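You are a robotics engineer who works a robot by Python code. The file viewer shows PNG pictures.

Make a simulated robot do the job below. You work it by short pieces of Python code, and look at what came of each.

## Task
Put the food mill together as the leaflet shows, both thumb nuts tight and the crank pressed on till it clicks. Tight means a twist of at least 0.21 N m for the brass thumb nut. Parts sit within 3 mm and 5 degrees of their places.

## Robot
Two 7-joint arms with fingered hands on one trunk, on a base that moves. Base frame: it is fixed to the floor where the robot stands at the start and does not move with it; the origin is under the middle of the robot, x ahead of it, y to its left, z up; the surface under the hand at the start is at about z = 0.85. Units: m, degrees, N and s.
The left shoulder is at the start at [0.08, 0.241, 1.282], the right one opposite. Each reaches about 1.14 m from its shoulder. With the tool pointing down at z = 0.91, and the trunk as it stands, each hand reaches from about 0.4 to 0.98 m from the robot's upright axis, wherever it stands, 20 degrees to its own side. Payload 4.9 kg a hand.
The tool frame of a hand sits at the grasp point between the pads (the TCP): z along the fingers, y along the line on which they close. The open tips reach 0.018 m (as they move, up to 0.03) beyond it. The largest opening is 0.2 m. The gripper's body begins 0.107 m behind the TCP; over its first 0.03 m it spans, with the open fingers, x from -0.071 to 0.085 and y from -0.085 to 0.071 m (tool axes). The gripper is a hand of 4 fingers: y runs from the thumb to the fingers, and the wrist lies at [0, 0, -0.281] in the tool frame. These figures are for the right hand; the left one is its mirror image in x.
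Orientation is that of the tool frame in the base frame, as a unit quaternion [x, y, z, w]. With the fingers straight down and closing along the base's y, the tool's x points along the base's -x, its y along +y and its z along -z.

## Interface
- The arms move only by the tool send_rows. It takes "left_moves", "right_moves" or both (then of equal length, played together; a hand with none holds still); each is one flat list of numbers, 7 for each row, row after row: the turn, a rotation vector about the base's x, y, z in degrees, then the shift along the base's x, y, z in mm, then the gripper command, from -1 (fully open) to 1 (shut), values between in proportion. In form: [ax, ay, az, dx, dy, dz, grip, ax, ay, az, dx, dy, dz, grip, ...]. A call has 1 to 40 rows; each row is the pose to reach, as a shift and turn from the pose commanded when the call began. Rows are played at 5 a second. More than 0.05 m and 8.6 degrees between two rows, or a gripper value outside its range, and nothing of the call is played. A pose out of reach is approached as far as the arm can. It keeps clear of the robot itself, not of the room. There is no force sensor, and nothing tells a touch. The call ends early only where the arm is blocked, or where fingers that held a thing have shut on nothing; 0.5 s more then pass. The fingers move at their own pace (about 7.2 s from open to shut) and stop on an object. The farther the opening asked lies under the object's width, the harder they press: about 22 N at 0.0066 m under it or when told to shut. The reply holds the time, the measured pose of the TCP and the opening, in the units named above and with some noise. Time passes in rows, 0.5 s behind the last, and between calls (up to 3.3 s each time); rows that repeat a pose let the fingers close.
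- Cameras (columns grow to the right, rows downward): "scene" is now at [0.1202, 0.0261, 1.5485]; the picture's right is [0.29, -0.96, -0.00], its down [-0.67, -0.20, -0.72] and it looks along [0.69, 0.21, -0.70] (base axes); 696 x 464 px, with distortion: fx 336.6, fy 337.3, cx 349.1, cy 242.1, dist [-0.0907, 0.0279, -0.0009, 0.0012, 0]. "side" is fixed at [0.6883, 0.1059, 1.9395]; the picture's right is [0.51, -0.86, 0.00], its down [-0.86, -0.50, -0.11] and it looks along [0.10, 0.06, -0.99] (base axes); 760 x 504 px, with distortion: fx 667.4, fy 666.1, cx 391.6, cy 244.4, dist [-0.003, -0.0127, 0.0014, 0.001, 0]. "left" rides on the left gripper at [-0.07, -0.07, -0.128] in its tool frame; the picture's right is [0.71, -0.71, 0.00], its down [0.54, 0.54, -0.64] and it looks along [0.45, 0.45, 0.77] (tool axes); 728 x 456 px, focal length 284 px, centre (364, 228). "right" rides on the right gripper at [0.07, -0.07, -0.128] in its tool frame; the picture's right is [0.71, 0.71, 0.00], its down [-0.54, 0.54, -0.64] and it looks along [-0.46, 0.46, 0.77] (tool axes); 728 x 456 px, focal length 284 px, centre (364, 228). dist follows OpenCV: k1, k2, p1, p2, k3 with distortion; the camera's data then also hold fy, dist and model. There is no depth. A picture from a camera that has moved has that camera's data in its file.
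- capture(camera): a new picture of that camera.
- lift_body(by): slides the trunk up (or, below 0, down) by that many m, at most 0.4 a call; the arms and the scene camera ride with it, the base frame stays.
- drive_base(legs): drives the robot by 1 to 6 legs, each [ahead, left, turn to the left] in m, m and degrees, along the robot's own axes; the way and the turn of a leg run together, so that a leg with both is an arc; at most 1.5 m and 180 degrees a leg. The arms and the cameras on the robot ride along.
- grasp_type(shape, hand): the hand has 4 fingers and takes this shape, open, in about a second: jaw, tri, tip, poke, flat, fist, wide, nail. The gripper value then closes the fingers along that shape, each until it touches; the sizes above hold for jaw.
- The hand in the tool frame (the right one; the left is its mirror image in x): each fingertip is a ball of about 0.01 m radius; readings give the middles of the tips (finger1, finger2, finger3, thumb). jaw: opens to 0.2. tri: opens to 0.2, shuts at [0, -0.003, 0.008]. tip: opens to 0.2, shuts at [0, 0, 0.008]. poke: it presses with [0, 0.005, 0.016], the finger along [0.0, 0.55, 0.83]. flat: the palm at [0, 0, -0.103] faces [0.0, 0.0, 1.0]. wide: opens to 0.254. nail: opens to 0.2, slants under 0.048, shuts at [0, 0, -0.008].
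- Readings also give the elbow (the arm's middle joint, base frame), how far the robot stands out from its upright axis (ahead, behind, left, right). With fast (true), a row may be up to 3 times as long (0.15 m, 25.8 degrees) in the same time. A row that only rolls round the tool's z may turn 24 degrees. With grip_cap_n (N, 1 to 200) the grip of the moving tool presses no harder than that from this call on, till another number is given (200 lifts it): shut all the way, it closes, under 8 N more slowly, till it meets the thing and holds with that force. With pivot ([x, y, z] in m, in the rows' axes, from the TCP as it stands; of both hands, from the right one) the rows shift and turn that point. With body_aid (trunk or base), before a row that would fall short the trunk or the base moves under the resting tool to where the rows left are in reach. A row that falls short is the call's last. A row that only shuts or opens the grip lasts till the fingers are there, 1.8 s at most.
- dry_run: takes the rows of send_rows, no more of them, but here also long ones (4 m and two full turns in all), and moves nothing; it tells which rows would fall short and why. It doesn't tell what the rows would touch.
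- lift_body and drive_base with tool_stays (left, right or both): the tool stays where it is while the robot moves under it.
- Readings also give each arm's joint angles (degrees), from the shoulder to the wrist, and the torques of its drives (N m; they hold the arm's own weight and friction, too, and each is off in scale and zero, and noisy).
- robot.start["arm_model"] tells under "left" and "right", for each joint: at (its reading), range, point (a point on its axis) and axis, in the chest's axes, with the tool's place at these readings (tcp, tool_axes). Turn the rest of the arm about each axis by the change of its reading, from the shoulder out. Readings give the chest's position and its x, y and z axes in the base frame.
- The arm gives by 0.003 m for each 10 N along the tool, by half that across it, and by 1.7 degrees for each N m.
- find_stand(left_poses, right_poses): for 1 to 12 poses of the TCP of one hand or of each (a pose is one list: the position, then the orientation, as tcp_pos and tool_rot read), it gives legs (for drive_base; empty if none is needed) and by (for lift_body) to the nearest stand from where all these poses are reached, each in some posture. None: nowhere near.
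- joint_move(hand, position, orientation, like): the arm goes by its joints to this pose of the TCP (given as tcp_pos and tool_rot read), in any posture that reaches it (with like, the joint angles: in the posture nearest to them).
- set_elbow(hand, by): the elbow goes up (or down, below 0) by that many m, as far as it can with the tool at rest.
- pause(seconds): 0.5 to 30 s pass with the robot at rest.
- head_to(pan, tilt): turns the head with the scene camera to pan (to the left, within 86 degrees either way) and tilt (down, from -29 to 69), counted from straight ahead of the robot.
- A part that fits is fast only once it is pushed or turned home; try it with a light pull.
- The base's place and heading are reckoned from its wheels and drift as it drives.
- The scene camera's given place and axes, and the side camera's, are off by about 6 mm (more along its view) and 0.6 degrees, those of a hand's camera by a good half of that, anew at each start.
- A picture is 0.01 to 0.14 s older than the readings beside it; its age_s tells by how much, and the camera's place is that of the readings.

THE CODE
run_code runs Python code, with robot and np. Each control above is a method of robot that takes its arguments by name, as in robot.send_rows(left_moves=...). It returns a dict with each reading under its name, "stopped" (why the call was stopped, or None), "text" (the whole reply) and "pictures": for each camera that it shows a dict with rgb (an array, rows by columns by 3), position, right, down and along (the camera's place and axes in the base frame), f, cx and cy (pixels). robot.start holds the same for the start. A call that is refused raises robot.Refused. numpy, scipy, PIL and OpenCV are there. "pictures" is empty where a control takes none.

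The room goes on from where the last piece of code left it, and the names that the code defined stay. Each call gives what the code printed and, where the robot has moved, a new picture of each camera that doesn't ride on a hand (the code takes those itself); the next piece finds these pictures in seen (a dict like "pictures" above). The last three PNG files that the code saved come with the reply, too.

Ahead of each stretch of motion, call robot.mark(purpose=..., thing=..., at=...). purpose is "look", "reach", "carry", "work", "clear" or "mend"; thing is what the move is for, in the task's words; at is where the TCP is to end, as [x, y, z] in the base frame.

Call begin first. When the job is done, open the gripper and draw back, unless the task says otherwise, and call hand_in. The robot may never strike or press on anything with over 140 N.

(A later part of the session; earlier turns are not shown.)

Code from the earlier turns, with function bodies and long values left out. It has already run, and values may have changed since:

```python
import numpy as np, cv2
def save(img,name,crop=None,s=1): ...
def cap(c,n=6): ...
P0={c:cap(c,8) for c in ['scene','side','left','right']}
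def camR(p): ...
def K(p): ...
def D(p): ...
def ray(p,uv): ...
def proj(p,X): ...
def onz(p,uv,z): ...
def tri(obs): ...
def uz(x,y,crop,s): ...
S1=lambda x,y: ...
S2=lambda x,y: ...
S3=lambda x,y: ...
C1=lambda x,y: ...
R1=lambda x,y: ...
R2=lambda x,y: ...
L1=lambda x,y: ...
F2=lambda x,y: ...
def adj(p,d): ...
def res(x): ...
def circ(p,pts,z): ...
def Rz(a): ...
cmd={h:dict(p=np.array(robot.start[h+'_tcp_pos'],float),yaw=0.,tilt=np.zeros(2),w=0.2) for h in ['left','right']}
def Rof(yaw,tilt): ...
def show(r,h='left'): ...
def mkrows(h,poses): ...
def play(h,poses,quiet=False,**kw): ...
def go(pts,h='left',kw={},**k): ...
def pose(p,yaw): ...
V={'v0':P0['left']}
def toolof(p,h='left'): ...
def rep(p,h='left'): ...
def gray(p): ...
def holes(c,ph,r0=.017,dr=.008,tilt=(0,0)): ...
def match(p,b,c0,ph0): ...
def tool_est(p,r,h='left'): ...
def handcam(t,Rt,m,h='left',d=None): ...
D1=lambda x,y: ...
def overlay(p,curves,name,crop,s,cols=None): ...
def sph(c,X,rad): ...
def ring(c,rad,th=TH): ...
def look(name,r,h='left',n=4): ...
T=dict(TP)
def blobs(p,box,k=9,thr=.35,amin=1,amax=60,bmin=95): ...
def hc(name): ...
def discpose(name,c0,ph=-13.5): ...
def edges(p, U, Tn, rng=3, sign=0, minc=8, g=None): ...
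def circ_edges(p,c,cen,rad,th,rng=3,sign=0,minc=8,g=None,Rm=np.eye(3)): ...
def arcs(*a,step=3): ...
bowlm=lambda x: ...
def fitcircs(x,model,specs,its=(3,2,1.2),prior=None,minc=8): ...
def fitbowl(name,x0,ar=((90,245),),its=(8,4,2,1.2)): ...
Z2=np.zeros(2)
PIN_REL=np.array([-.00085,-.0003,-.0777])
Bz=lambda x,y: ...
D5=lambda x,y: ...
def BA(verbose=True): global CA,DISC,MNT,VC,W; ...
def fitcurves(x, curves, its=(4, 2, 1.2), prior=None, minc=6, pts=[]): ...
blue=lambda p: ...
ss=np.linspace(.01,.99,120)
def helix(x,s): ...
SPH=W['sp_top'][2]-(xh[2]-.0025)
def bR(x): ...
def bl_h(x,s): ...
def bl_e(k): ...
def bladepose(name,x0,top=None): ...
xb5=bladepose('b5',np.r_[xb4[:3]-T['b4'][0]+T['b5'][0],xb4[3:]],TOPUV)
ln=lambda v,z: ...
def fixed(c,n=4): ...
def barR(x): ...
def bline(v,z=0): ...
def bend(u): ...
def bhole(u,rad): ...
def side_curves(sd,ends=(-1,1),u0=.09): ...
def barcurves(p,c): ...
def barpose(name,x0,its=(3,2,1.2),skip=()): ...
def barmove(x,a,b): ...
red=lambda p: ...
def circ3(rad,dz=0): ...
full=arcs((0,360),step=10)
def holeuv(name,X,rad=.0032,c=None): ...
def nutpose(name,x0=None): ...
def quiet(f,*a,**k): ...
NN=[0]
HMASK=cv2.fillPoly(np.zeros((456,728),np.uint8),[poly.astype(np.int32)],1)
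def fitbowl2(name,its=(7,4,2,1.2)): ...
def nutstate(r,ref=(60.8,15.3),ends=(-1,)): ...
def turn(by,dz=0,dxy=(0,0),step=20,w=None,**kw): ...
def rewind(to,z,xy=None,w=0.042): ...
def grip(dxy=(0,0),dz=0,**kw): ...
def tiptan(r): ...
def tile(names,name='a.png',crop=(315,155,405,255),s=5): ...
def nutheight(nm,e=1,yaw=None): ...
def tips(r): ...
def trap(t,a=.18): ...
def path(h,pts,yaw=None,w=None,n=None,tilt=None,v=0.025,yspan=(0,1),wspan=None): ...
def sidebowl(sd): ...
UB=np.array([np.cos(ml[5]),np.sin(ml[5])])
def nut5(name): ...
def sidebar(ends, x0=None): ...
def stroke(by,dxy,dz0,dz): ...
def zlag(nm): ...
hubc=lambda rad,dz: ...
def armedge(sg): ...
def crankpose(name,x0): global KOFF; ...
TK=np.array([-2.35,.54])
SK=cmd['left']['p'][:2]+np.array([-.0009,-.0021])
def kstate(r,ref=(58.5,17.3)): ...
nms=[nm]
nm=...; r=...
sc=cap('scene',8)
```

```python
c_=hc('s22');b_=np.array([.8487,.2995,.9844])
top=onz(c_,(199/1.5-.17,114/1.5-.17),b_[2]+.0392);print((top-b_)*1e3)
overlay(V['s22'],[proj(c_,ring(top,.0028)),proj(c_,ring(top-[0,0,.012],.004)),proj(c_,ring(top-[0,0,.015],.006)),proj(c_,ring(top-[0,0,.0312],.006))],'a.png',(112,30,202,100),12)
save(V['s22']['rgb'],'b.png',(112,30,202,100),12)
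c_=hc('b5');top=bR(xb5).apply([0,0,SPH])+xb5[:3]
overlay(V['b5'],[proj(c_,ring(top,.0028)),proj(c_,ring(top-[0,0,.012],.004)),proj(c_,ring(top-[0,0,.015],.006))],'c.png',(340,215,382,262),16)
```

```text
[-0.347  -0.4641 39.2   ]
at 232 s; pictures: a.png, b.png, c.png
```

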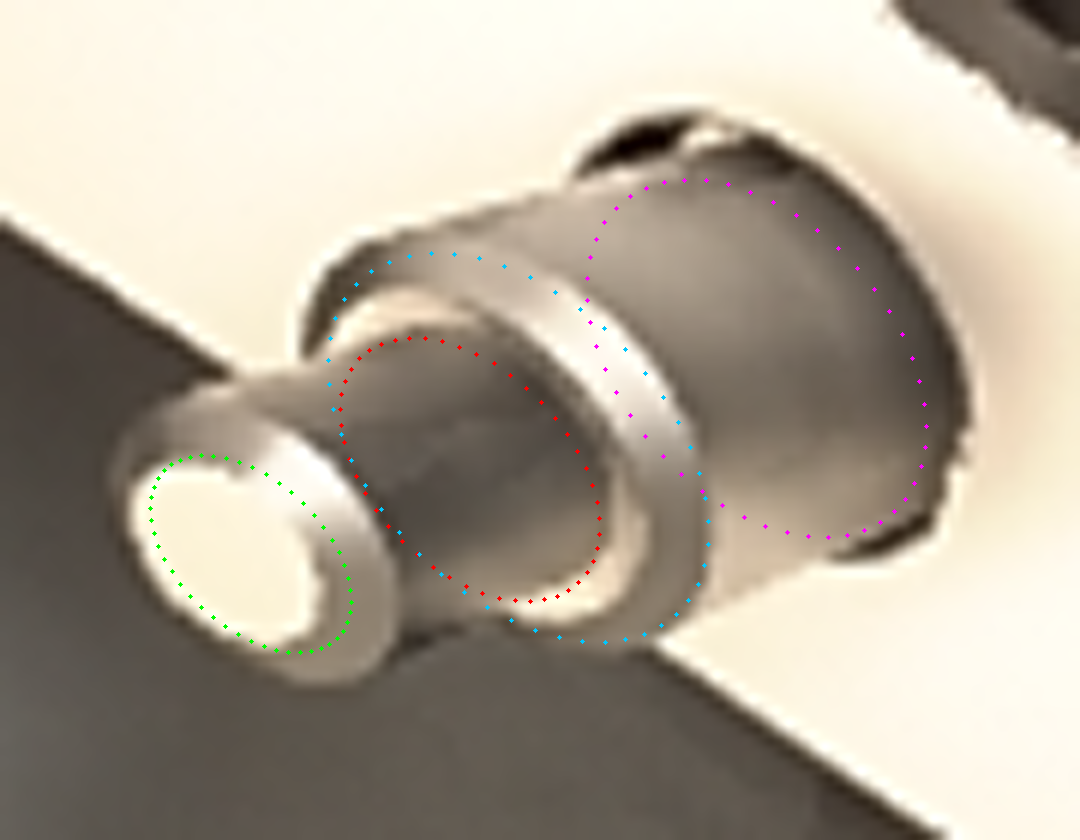

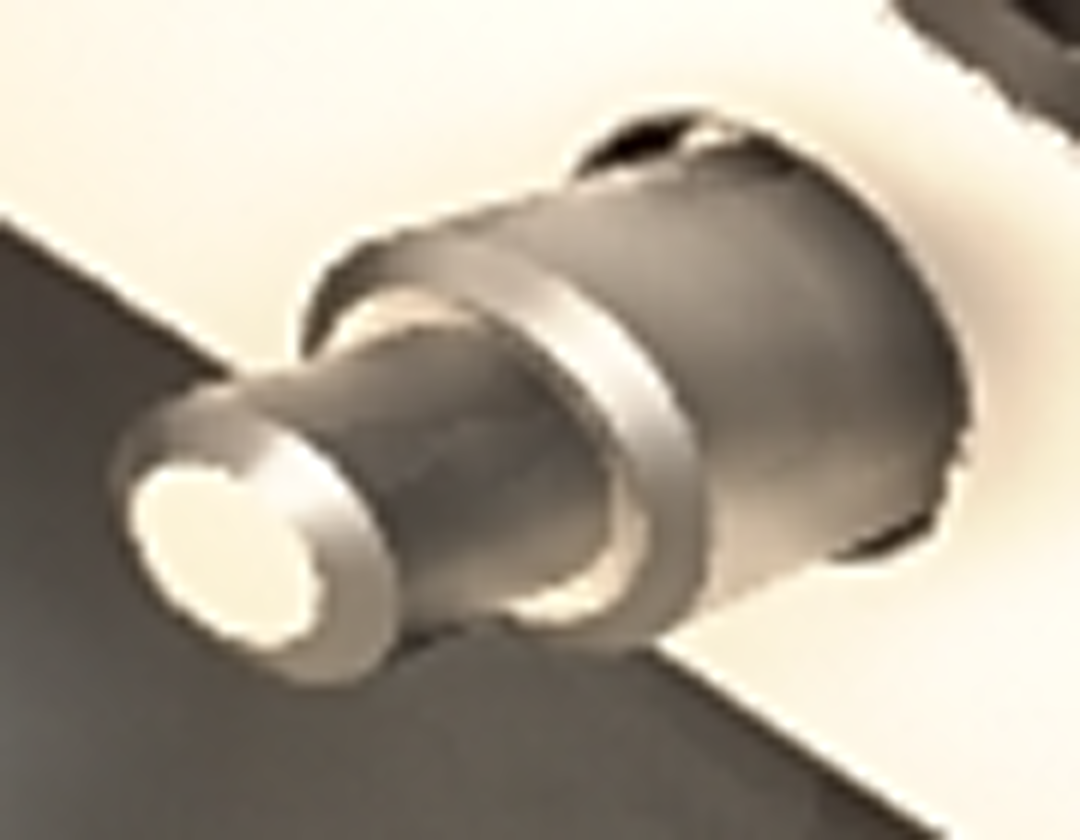

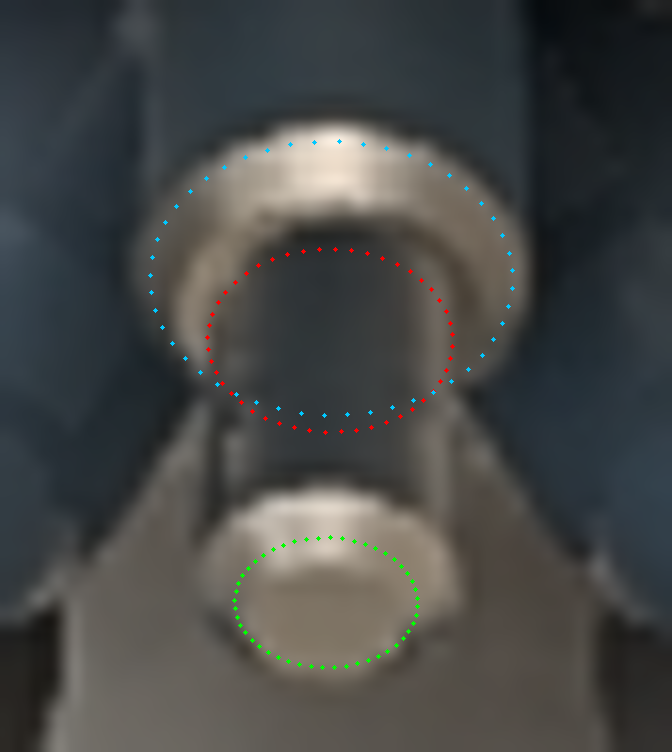

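```python
# spindle shape from the close view, relative to the bar's hole
c_=hc('s22');p=V['s22'];az=np.arctan2(*(c_['position']-b_)[1::-1])
cr=lambda i,j:(lambda x,s: ring([x[0],x[1],x[i]],x[j],s))
near=az+np.radians(np.arange(-70,71,5.))
x=np.array([b_[0]-.0004,b_[1]-.0005,b_[2]+.040,b_[2]+.026,b_[2]+.008,.0025,.005,.004,.0065,b_[2]+.0245])
hole=lambda x,s: ring([x[10],x[11],x[4]],.007,s)
xs_=fitcurves(np.r_[x,b_[:2]],[(p,c_,cr(2,5),full,1),(p,c_,cr(3,7),near,-1),(p,c_,cr(3,6),az+np.radians(np.r_[np.arange(50,110,5.),np.arange(-110,-50,5.)]),1),(p,c_,cr(9,8),az+np.radians(np.arange(-120,121,5.)),0),(p,c_,hole,az+np.radians(np.arange(-100,101,5.)),-1)],its=(2,1.5,1),prior=lambda x:np.r_[(x[4]-b_[2]-.008)*1e5,(x[:2]-x[10:12])/.0001*.3])
print('xy',(xs_[:2]-b_[:2])*1e3,'hole',(xs_[10:]-b_[:2])*1e3,'top,shoulder over bar',(xs_[2:4]-xs_[4])*1e3,xs_[5:9])
def hubh(nm):
    p=V[nm];c=hc(nm);b=fitbowl2(nm);az=np.arctan2(*(c['position']-b)[1::-1])
    vis=np.concatenate([az+np.radians(np.arange(a,b2,2.)) for a,b2 in [(-16,17),(74,104),(166,195),(256,286)]])
    x=quiet(fitcurves,T[nm][0]+[0,.0007,-.002],[(p,c,circ3(.013),vis,0,red(p))],its=(3,2,1.2),minc=2)
    d=(x-c['position']);s=b[:2]+[-.0005,-.0004];X=c['position']+d*((s-c['position'][:2])@d[:2]/(d[:2]@d[:2]))
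    print(nm,'hub top over rim: size fit',np.round((x-b)*1e3,1),'on axis',np.round((X-b)*1e3,1))
for n in ['s55','s56','s57','s58','s59','s60']: hubh(n)
for n in ['k2','k3','s60']:
    col=gray(V[n])[158:200,357:364].mean(1);dd=np.abs(np.diff(col));print(n,np.round(dd).astype(int).tolist())
save(V['s60']['rgb'],'a.png',(335,150,385,200),16)
```

```text
n [33, 17, 22, 47, 31] med 0.124
xy [-1.2117  0.1041] hole [-1.2047  0.1108] top,shoulder over bar [33.5384 19.728 ] [0.0025 0.005  0.004  0.0064]
s55 hub top over rim: size fit [-1.  -0.9 53.2] on axis [-0.8 -0.3 54.1]
s56 hub top over rim: size fit [-0.9 -1.  48.2] on axis [-0.7 -0.3 49. ]
s57 hub top over rim: size fit [-0.9 -0.6 46.9] on axis [-0.8 -0.3 47.3]
s58 hub top over rim: size fit [-1.  -0.8 46.7] on axis [-0.8 -0.3 47.3]
s59 hub top over rim: size fit [-0.8 -0.8 46.8] on axis [-0.7 -0.4 47.3]
s60 hub top over rim: size fit [-0.7 -0.6 47. ] on axis [-0.7 -0.4 47.3]
k2 [0, 1, 1, 0, 2, 0, 2, 2, 2, 1, 3, 2, 2, 1, 13, 0, 0, 1, 1, 2, 1, 1, 0, 0, 0, 0, 0, 0, 0, 0, 1, 2, 39, 1, 1, 1, 1, 0, 0, 1, 0]
k3 [7, 23, 23, 3, 2, 1, 1, 0, 3, 9, 47, 12, 4, 3, 91, 15, 5, 0, 0, 0, 0, 0, 0, 0, 1, 0, 0, 0, 1, 0, 1, 3, 3, 60, 10, 3, 0, 1, 1, 2, 2]
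s60 [2, 4, 3, 1, 1, 20, 35, 5, 6, 5, 7, 4, 2, 13, 41, 4, 1, 2, 2, 4, 3, 3, 2, 1, 2, 1, 2, 0, 2, 1, 1, 3, 3, 15, 32, 3, 0, 0, 1, 1, 1]
at 232 s; pictures: a.png
```

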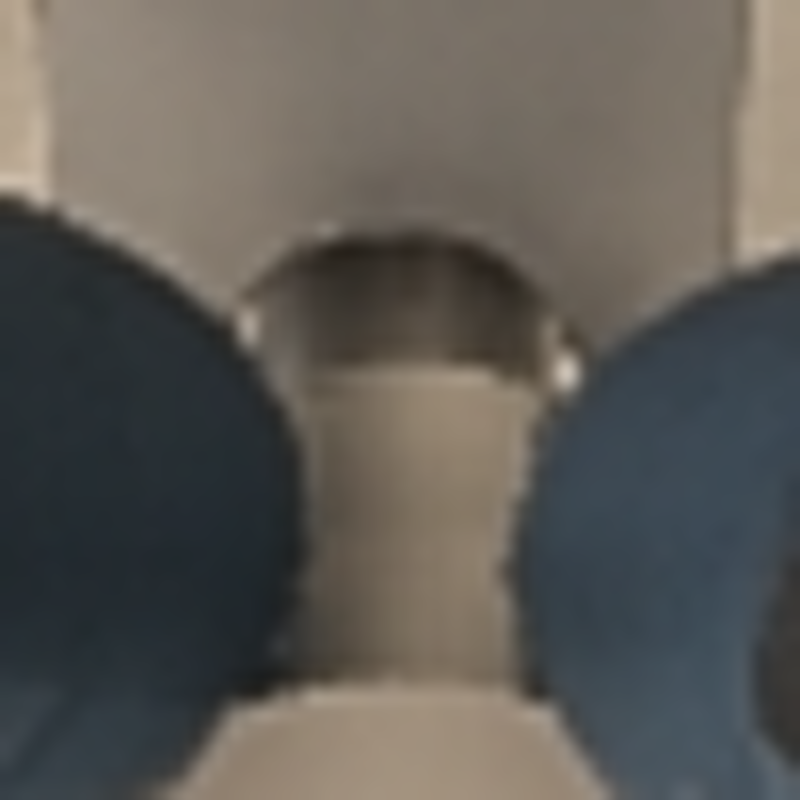

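```python
def bladez(nm):
    p=V[nm];c=hc(nm);b=fitbowl2(nm);x0=np.r_[b+[-.0006,-.0003,-.0766],0,0,np.radians(-103)]
    U=proj(c,bl_h(x0,ss));ok=(U[:,1]>5)&(U[:,1]<450);ok[ok]=HMASK[U[ok,1].astype(int),U[ok,0].astype(int)]==0
    best=[]
    for dz in np.arange(-.002,.0081,.0005):
        x=x0+np.r_[0,0,dz,0,0,0];U=proj(c,bl_h(x,ss[ok]));Tn=proj(c,bl_h(x,ss[ok]+1e-4))-U;E,N,k=edges(p,U,Tn,3,0,3);best.append((np.median(np.abs(((E-U)*N).sum(1))[k]) if k.sum()>10 else 9,dz))
    print(nm,'blade lift mm',round(min(best)[1]*1e3,1),'res',round(min(best)[0],2))
bladez('s60')
r=go([[*SK,1.0355],[*SK,1.040]],n=5,kw=dict(quiet=True));F,nm=kstate(r);hubh(nm);bladez(nm)
tile(['s60',nm],crop=(270,70,450,240),s=4)
```

```text
s60 blade lift mm -0.5 res 0.19
s61 cmdz 1040.0 F -3.2 tcp-rim [-1.  -1.6 53.8] err [ 0.4 -0.3 -1.3] hub edge 191.7 knob 360.0 317.0 w 0.0221 tau [3.4, 59.28, 19.66, 4.59, 0.58, 0.04, 0.25]
s61 hub top over rim: size fit [-1.4 -2.  50.1] on axis [-1.  -0.3 52.3]
s61 blade lift mm 3.0 res 1.0
at 234 s; pictures: scene, side, a.png
```

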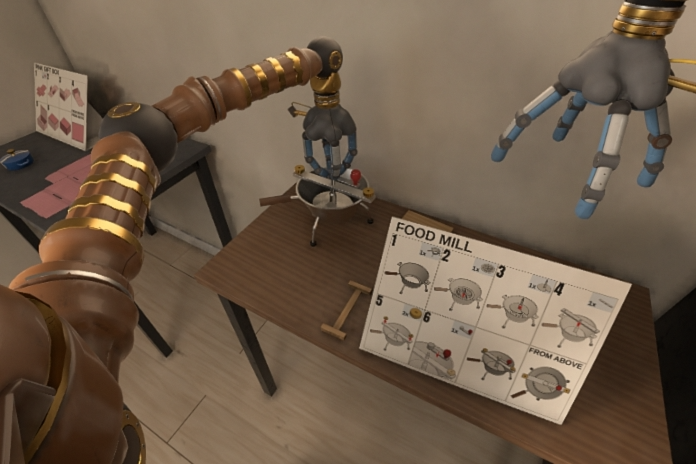

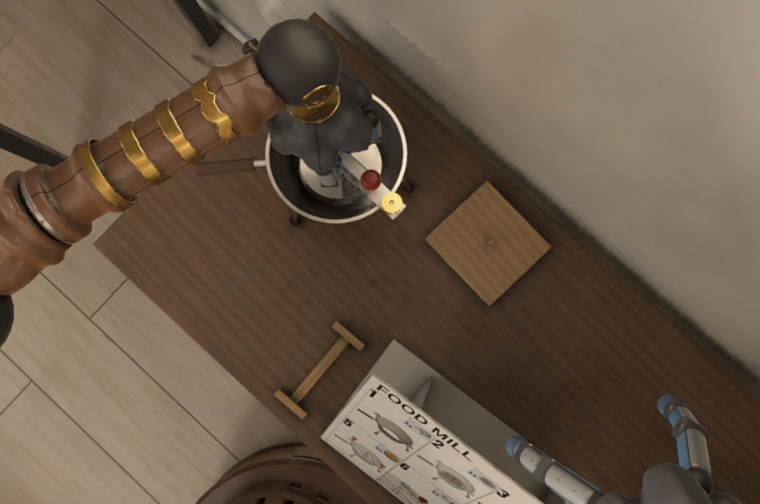

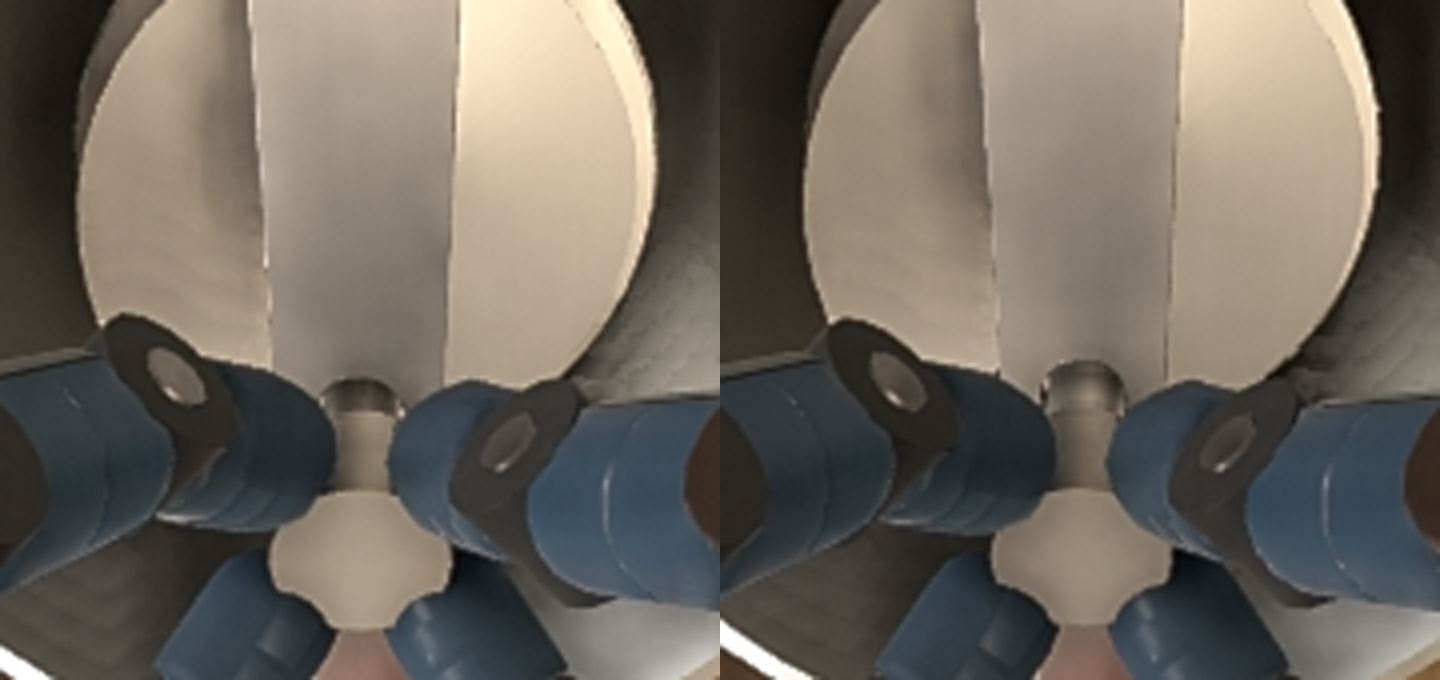

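```python
r=go([[*SK,1.0325]],n=3,kw=dict(quiet=True));F,nm=kstate(r);hubh(nm);bladez(nm)
if (T[nm][0]-fitbowl2(nm))[2]<.0505:
    robot.mark(purpose='clear',thing='crank',at=[0.70,0.42,1.15])
    c=cmd['left']
    pp=[(c['p']+[0,0,.001],c['yaw'],TK,0.05),(c['p']+[0,0,.001],c['yaw'],TK,0.05)]+path('left',[c['p']+[0,.001,.03],c['p']+[0,.004,.068]],w=0.05,n=5,tilt=Z2)
    r=play('left',pp); look('f0',r); bladez('f0'); save(V['f0']['rgb'],'a.png',(160,0,570,330),3)
```

```text
s62 cmdz 1032.5 F 6.1 tcp-rim [-1.4 -1.4 49.9] err [0.2 0.2 2.3] hub edge 192.3 knob 359.7 317.0 w 0.0221 tau [1.72, 51.87, 17.08, 4.55, 0.54, 0.13, 0.34]
s62 hub top over rim: size fit [-1.7 -1.8 46.7] on axis [-1.3 -0.2 48.7]
s62 blade lift mm -2.0 res 1.12
t 237.4 stop None cmd [0.8453 0.3004 1.1005] -238.6 err mm [0.3 0.4 0.2] deg [-0.14  0.21  0.19] w 0.0503
  tips [[-35.8, -0.6, 8.0], [-0.8, 34.2, 8.1], [35.5, -0.2, 8.3], [-0.1, -34.8, 8.2]] 
  q [35.8, 96.7, -85.2, 65.2, 94.2, -97.0, -118.5] tau [4.23, 57.26, 16.65, 2.61, -0.02, -0.24, 0.39] elbow [0.4674, 0.466, 1.3332] chest [0.0065, 0.0003, 1.2771]
tool(cam) [0.8454 0.2993 1.1019] err mm [ 0.14 -1.07  1.39] deg [-0.22  0.28  0.14]
f0 blade lift mm -2.0 res 0.87
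at 237 s; pictures: scene, side, a.png
```

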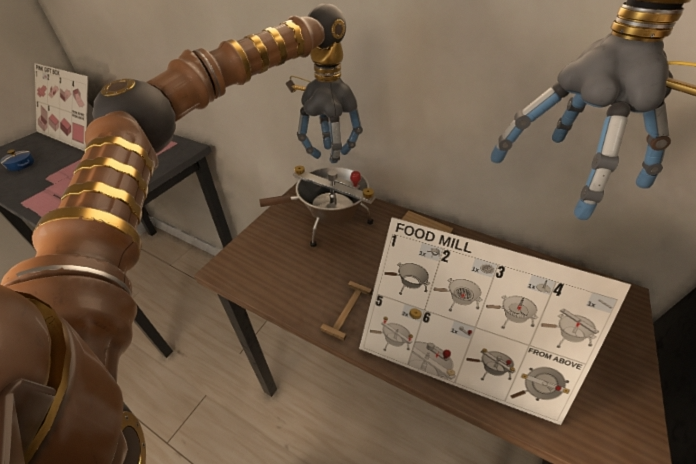

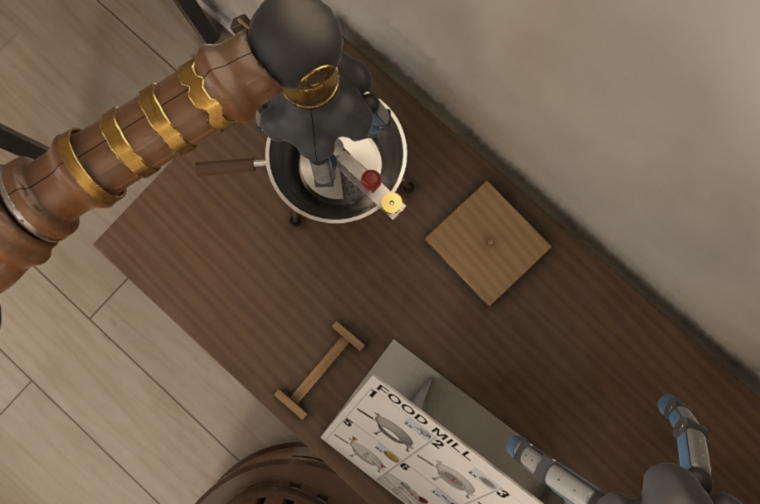

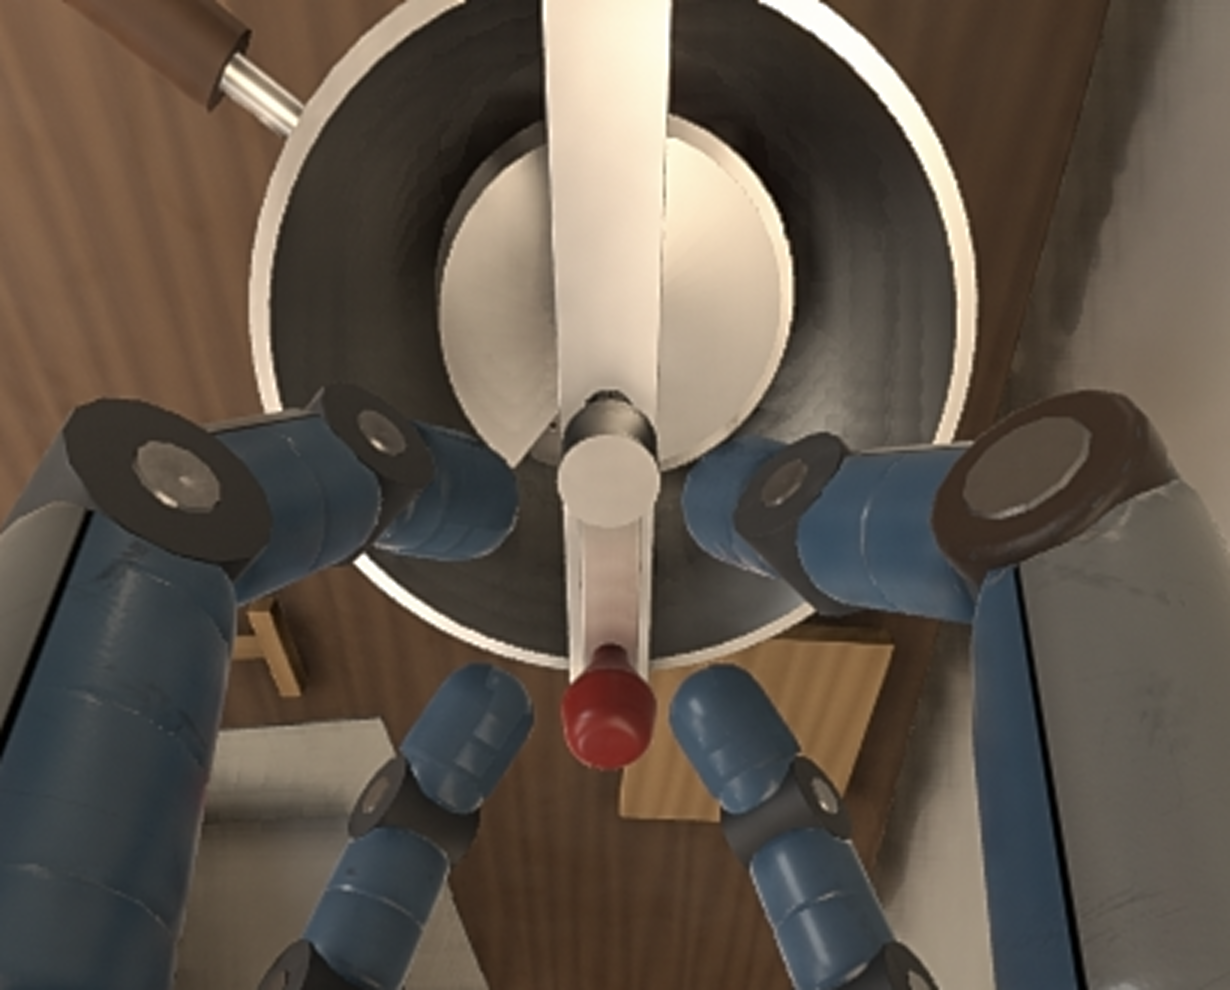

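```python
r=go([[0.81,0.33,1.135],[0.67,0.44,1.15]],w=0.2,n=14)
sd=fixed('side',8);Bf=sidebowl(sd);print('bowl',Bf)
ml=fitcurves(np.r_[Bf[:2],.9935,0,0,np.radians(77)],[(sd,sd,bline(v),np.r_[np.linspace(.025,.09,25),np.linspace(-.095,-.085,4)],sg,blue(sd)) for v,sg in [(.014,-1),(-.014,1)]],prior=lambda x:np.r_[(x[2]-.9935)*1e4,x[3:5]*1e3,(x[:2]-Bf[:2])@UB*1e4]);print('bar',(ml[:2]-Bf[:2])*1e3,np.degrees(ml[5]))
U2=np.array([np.cos(ml[5]),np.sin(ml[5])])
for e in (1,-1):
    x=fitcurves(np.r_[Bf[:2]+e*.112*U2,1.0095],[(sd,sd,circ3(.0148),full,1,red(sd)-blue(sd))],prior=lambda x:np.array([(x[2]-1.0095)*1e4]));print('nut',e,(x[:2]-Bf[:2]-e*.112*U2)*1e3)
cf=hc('f0');bf=fitbowl2('f0')
x=fitcurves(bf+[0,0,.047],[(V['f0'],cf,circ3(.013),full,0,red(V['f0']))],minc=3);print('hub top - rim',(x-bf)*1e3)
xd=fitcurves(bf+PIN_REL,[(V['f0'],cf,circ3(.064),arcs((100,225),(10,50)),1)],minc=3);print('disc - rim',(xd-bf)*1e3)
xbl=fitcurves(np.r_[bf+[0,0,-.0766],0,0,np.radians(-103)],[(V['f0'],cf,bl_h,ss[((ss>.12)&(ss<.48))|(ss>.65)],0)],minc=3,prior=lambda x:x[3:5]*300,pts=[(cf,lambda x:bl_h(x,np.array([1.])),np.array(uz(513,468,(160,0),3)),3)]);print('blade foot - rim',(xbl[:3]-bf)*1e3,np.degrees(xbl[3:]))
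kn=onz(cf,uz(607,743,(160,0),3),bf[2]+.072);print('crank azimuth',np.degrees(np.arctan2(*(kn-x)[1::-1])))
print('leaflet change',np.abs(gray(sd)-gray(P0['side']))[400:500,370:480].mean())
save(sd['rgb'],'a.png',(240,70,440,240),5);sc=cap('scene',8);save(sc['rgb'],'b.png',(255,150,395,260),8)
```

```text
t 240.6 stop None cmd [0.67 0.44 1.15] -238.6 err mm [-0.5  0.4 -1. ] deg [-0.16 -0.04  0.09] w 0.1992
  tips [[-109.8, 0.4, 8.3], [-0.6, 109.8, 8.0], [110.0, 0.7, 8.1], [0.2, -109.9, 7.6]] 
  q [65.2, 98.3, -78.1, 96.3, 99.7, -100.6, -115.6] tau [4.15, 48.24, 17.44, 1.81, 0.07, -0.21, 0.32] elbow [0.3027, 0.6278, 1.3483] chest [0.0062, 0.0008, 1.2774]
bowl [0.8473 0.2984 0.9855]
n [29, 29] med 0.2
bar [-1.1956  0.263 ] 76.6952694139555
n [36] med 0.065
nut 1 [ 0.0377 -0.0635]
n [36] med 0.189
nut -1 [-0.0071 -0.538 ]
n [35] med 0.108
hub top - rim [-0.9924 -1.4133 47.1348]
n [45] med 0.189
disc - rim [  0.6802   1.5219 -69.7796]
n [75] med 0.237
blade foot - rim [  2.6796   2.754  -67.7092] [  -0.0189   -0.179  -103.3468]
crank azimuth -103.55894214054433
leaflet change 1.1562424242424243
at 241 s; pictures: scene, side, a.png, b.png
```

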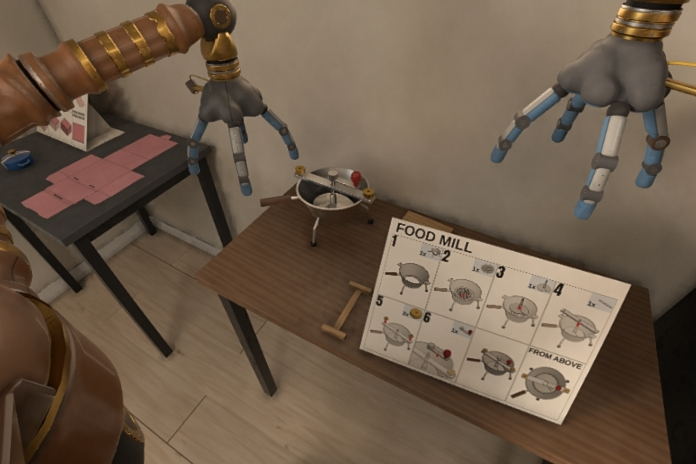

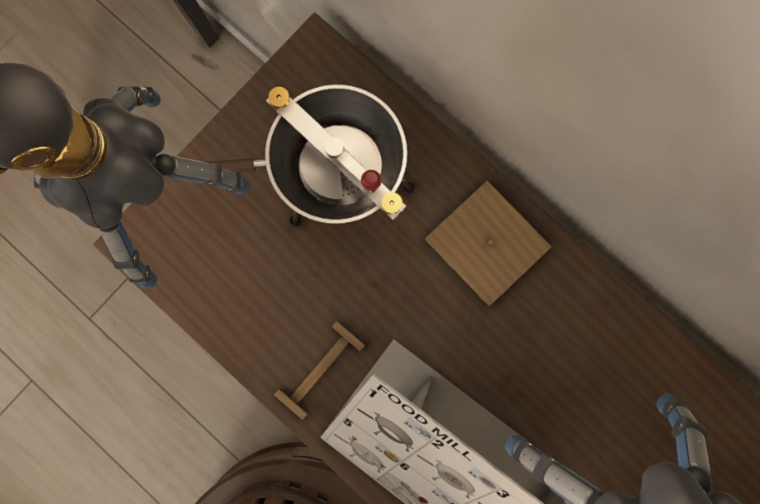

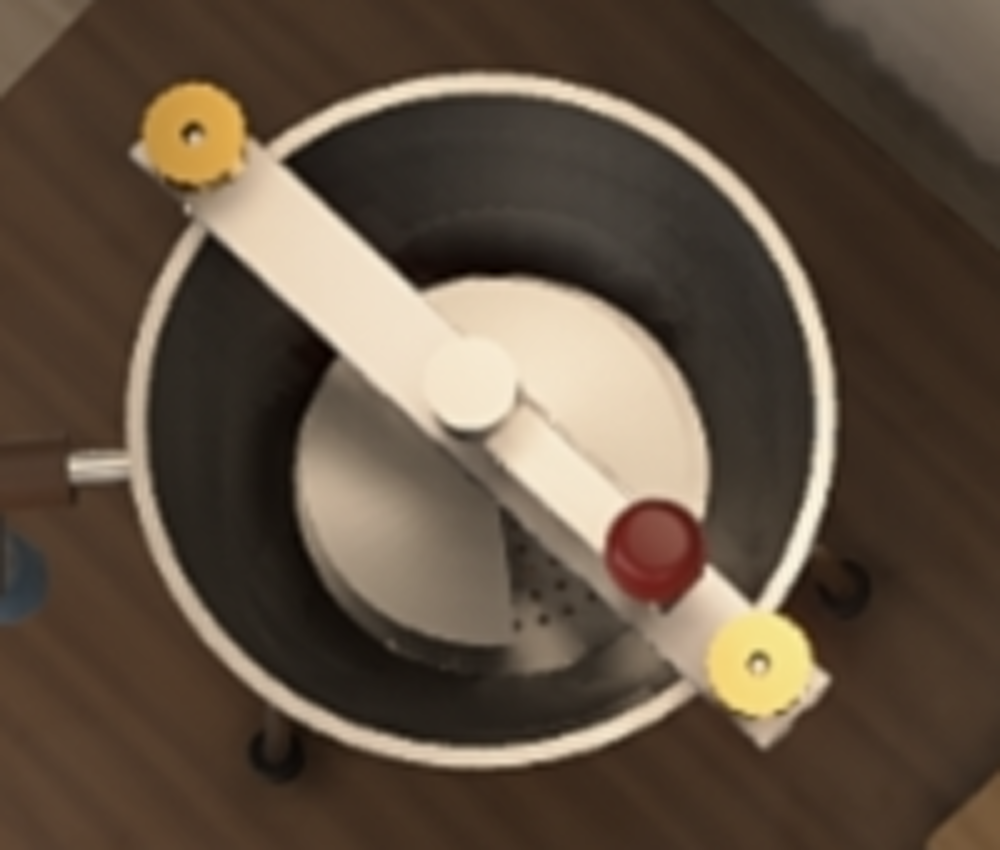

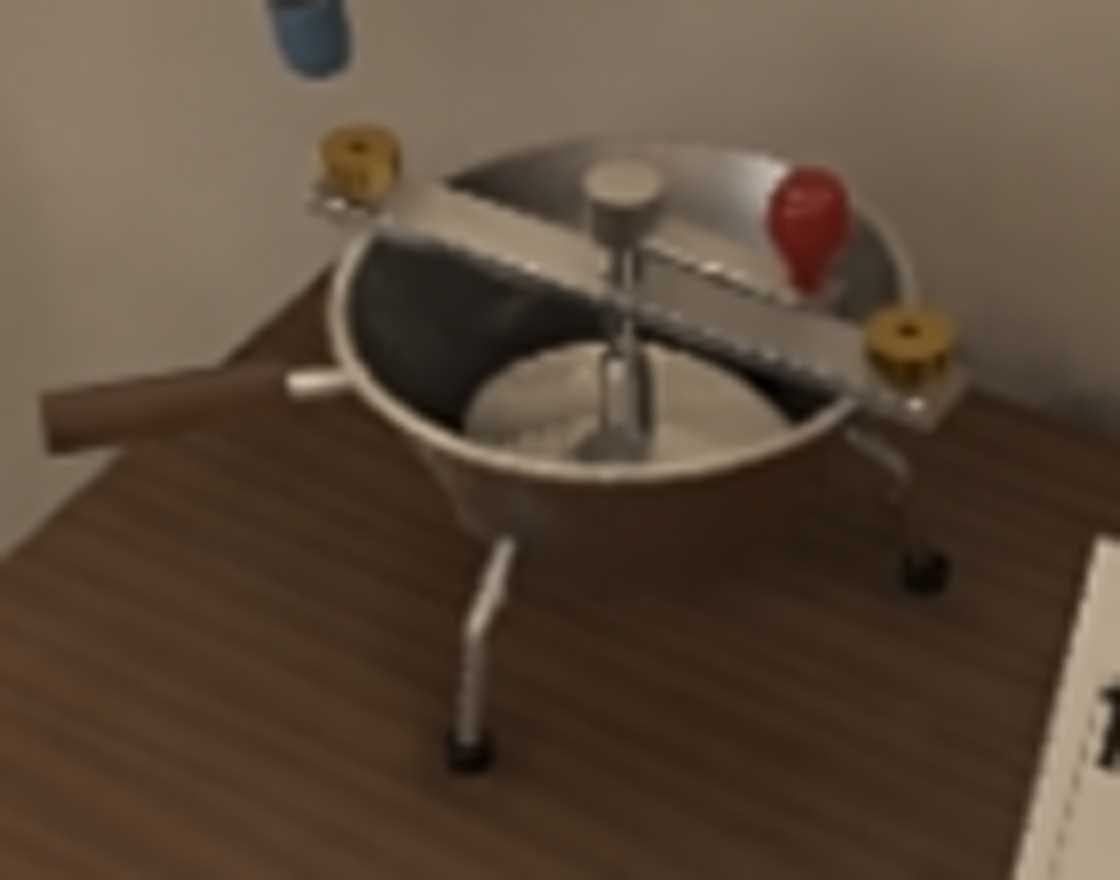

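```python
xe=np.r_[bf+[.0005,0,-.0766],0,0,np.radians(-103.3)]
overlay(V['f0'],[proj(cf,bl_h(xe,ss[::2])),proj(cf,ring(bf+[.0005,0,-.0777],.064))],'a.png',(295,28,435,168),8)
save(V['f0']['rgb'],'b.png',(295,28,435,168),8)
xe2=np.r_[Bf+[.0005,0,-.0766],0,0,np.radians(-103.3)]
Hh=holes(Bf+[.0005,0,-.0777],np.radians(-11.4-1.4));a_=np.degrees(np.arctan2(*(Hh-Bf)[:,1::-1].T))
overlay(sd,[proj(sd,bl_h(xe2,ss[::2])),proj(sd,ring(Bf+[.0005,0,-.0777],.064)),proj(sd,Hh[(a_>-150)&(a_<-105)])],'c.png',(290,115,392,215),10)
```

```text
at 241 s; pictures: a.png, b.png, c.png
```

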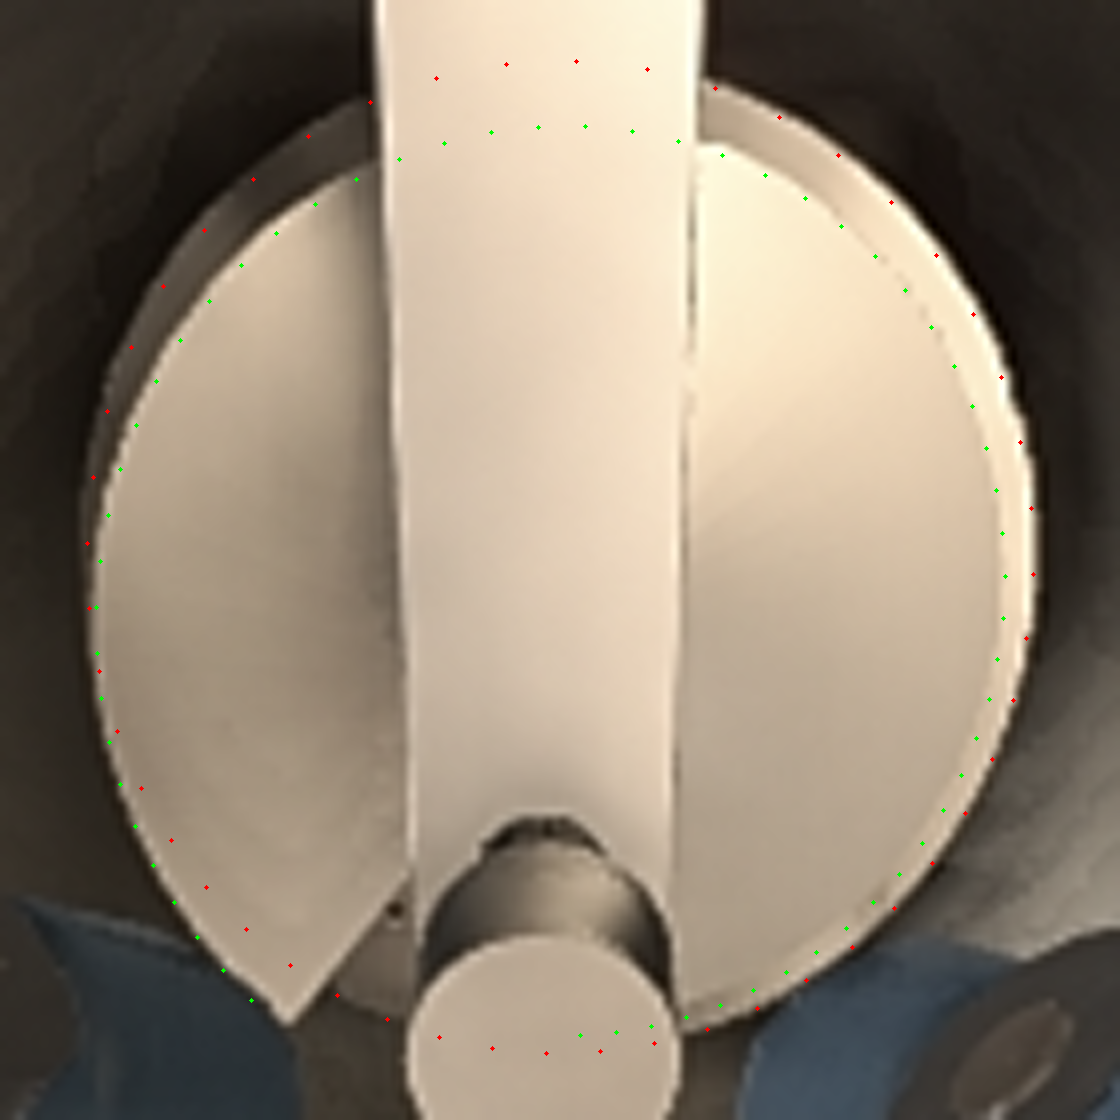

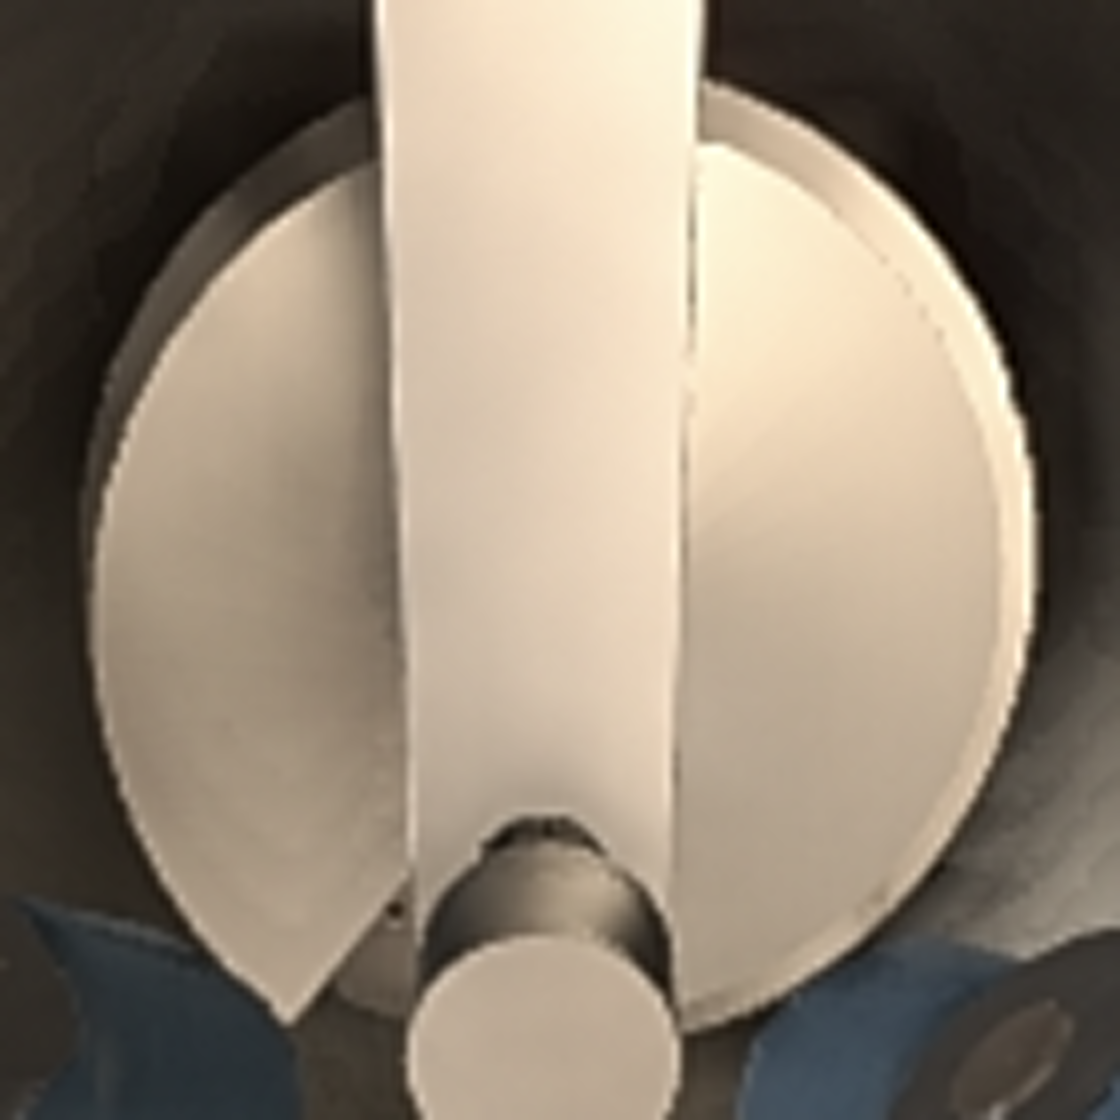

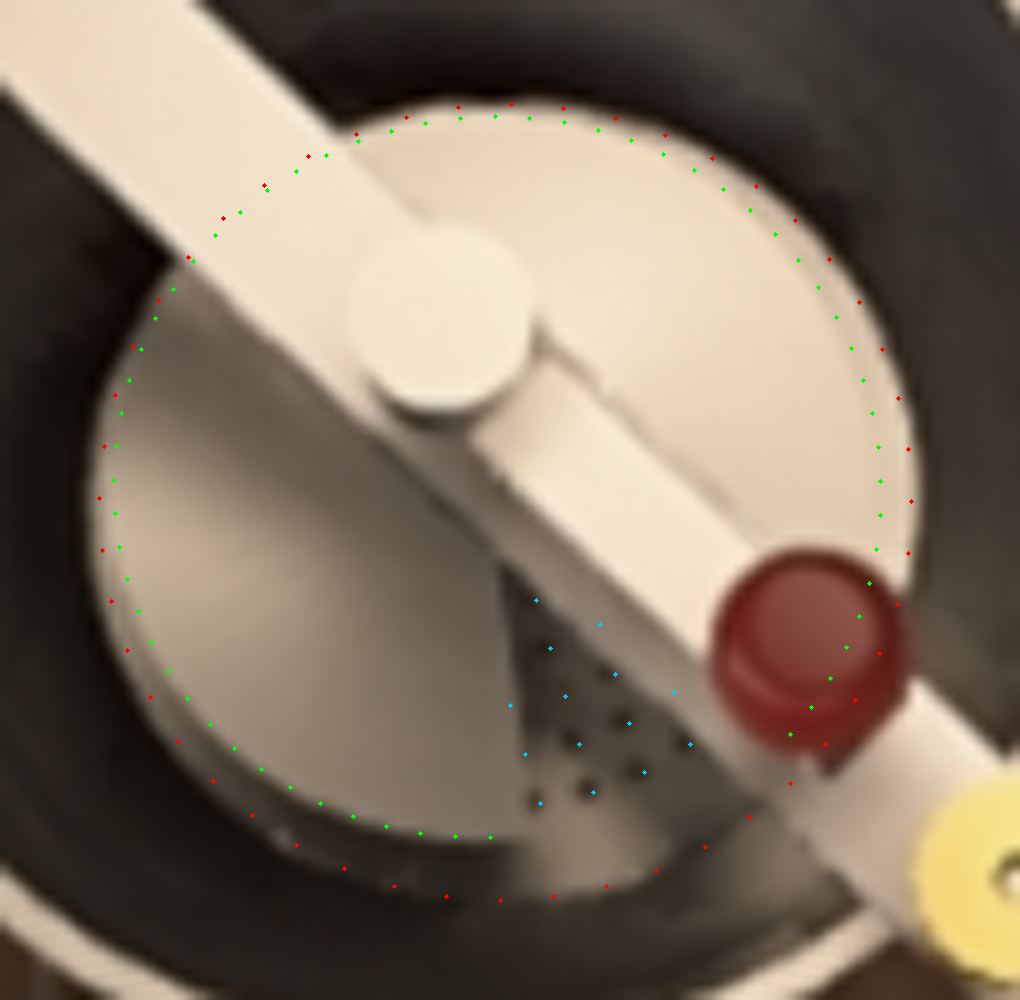

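Request:
hand_in()

```text
Handed in.
```

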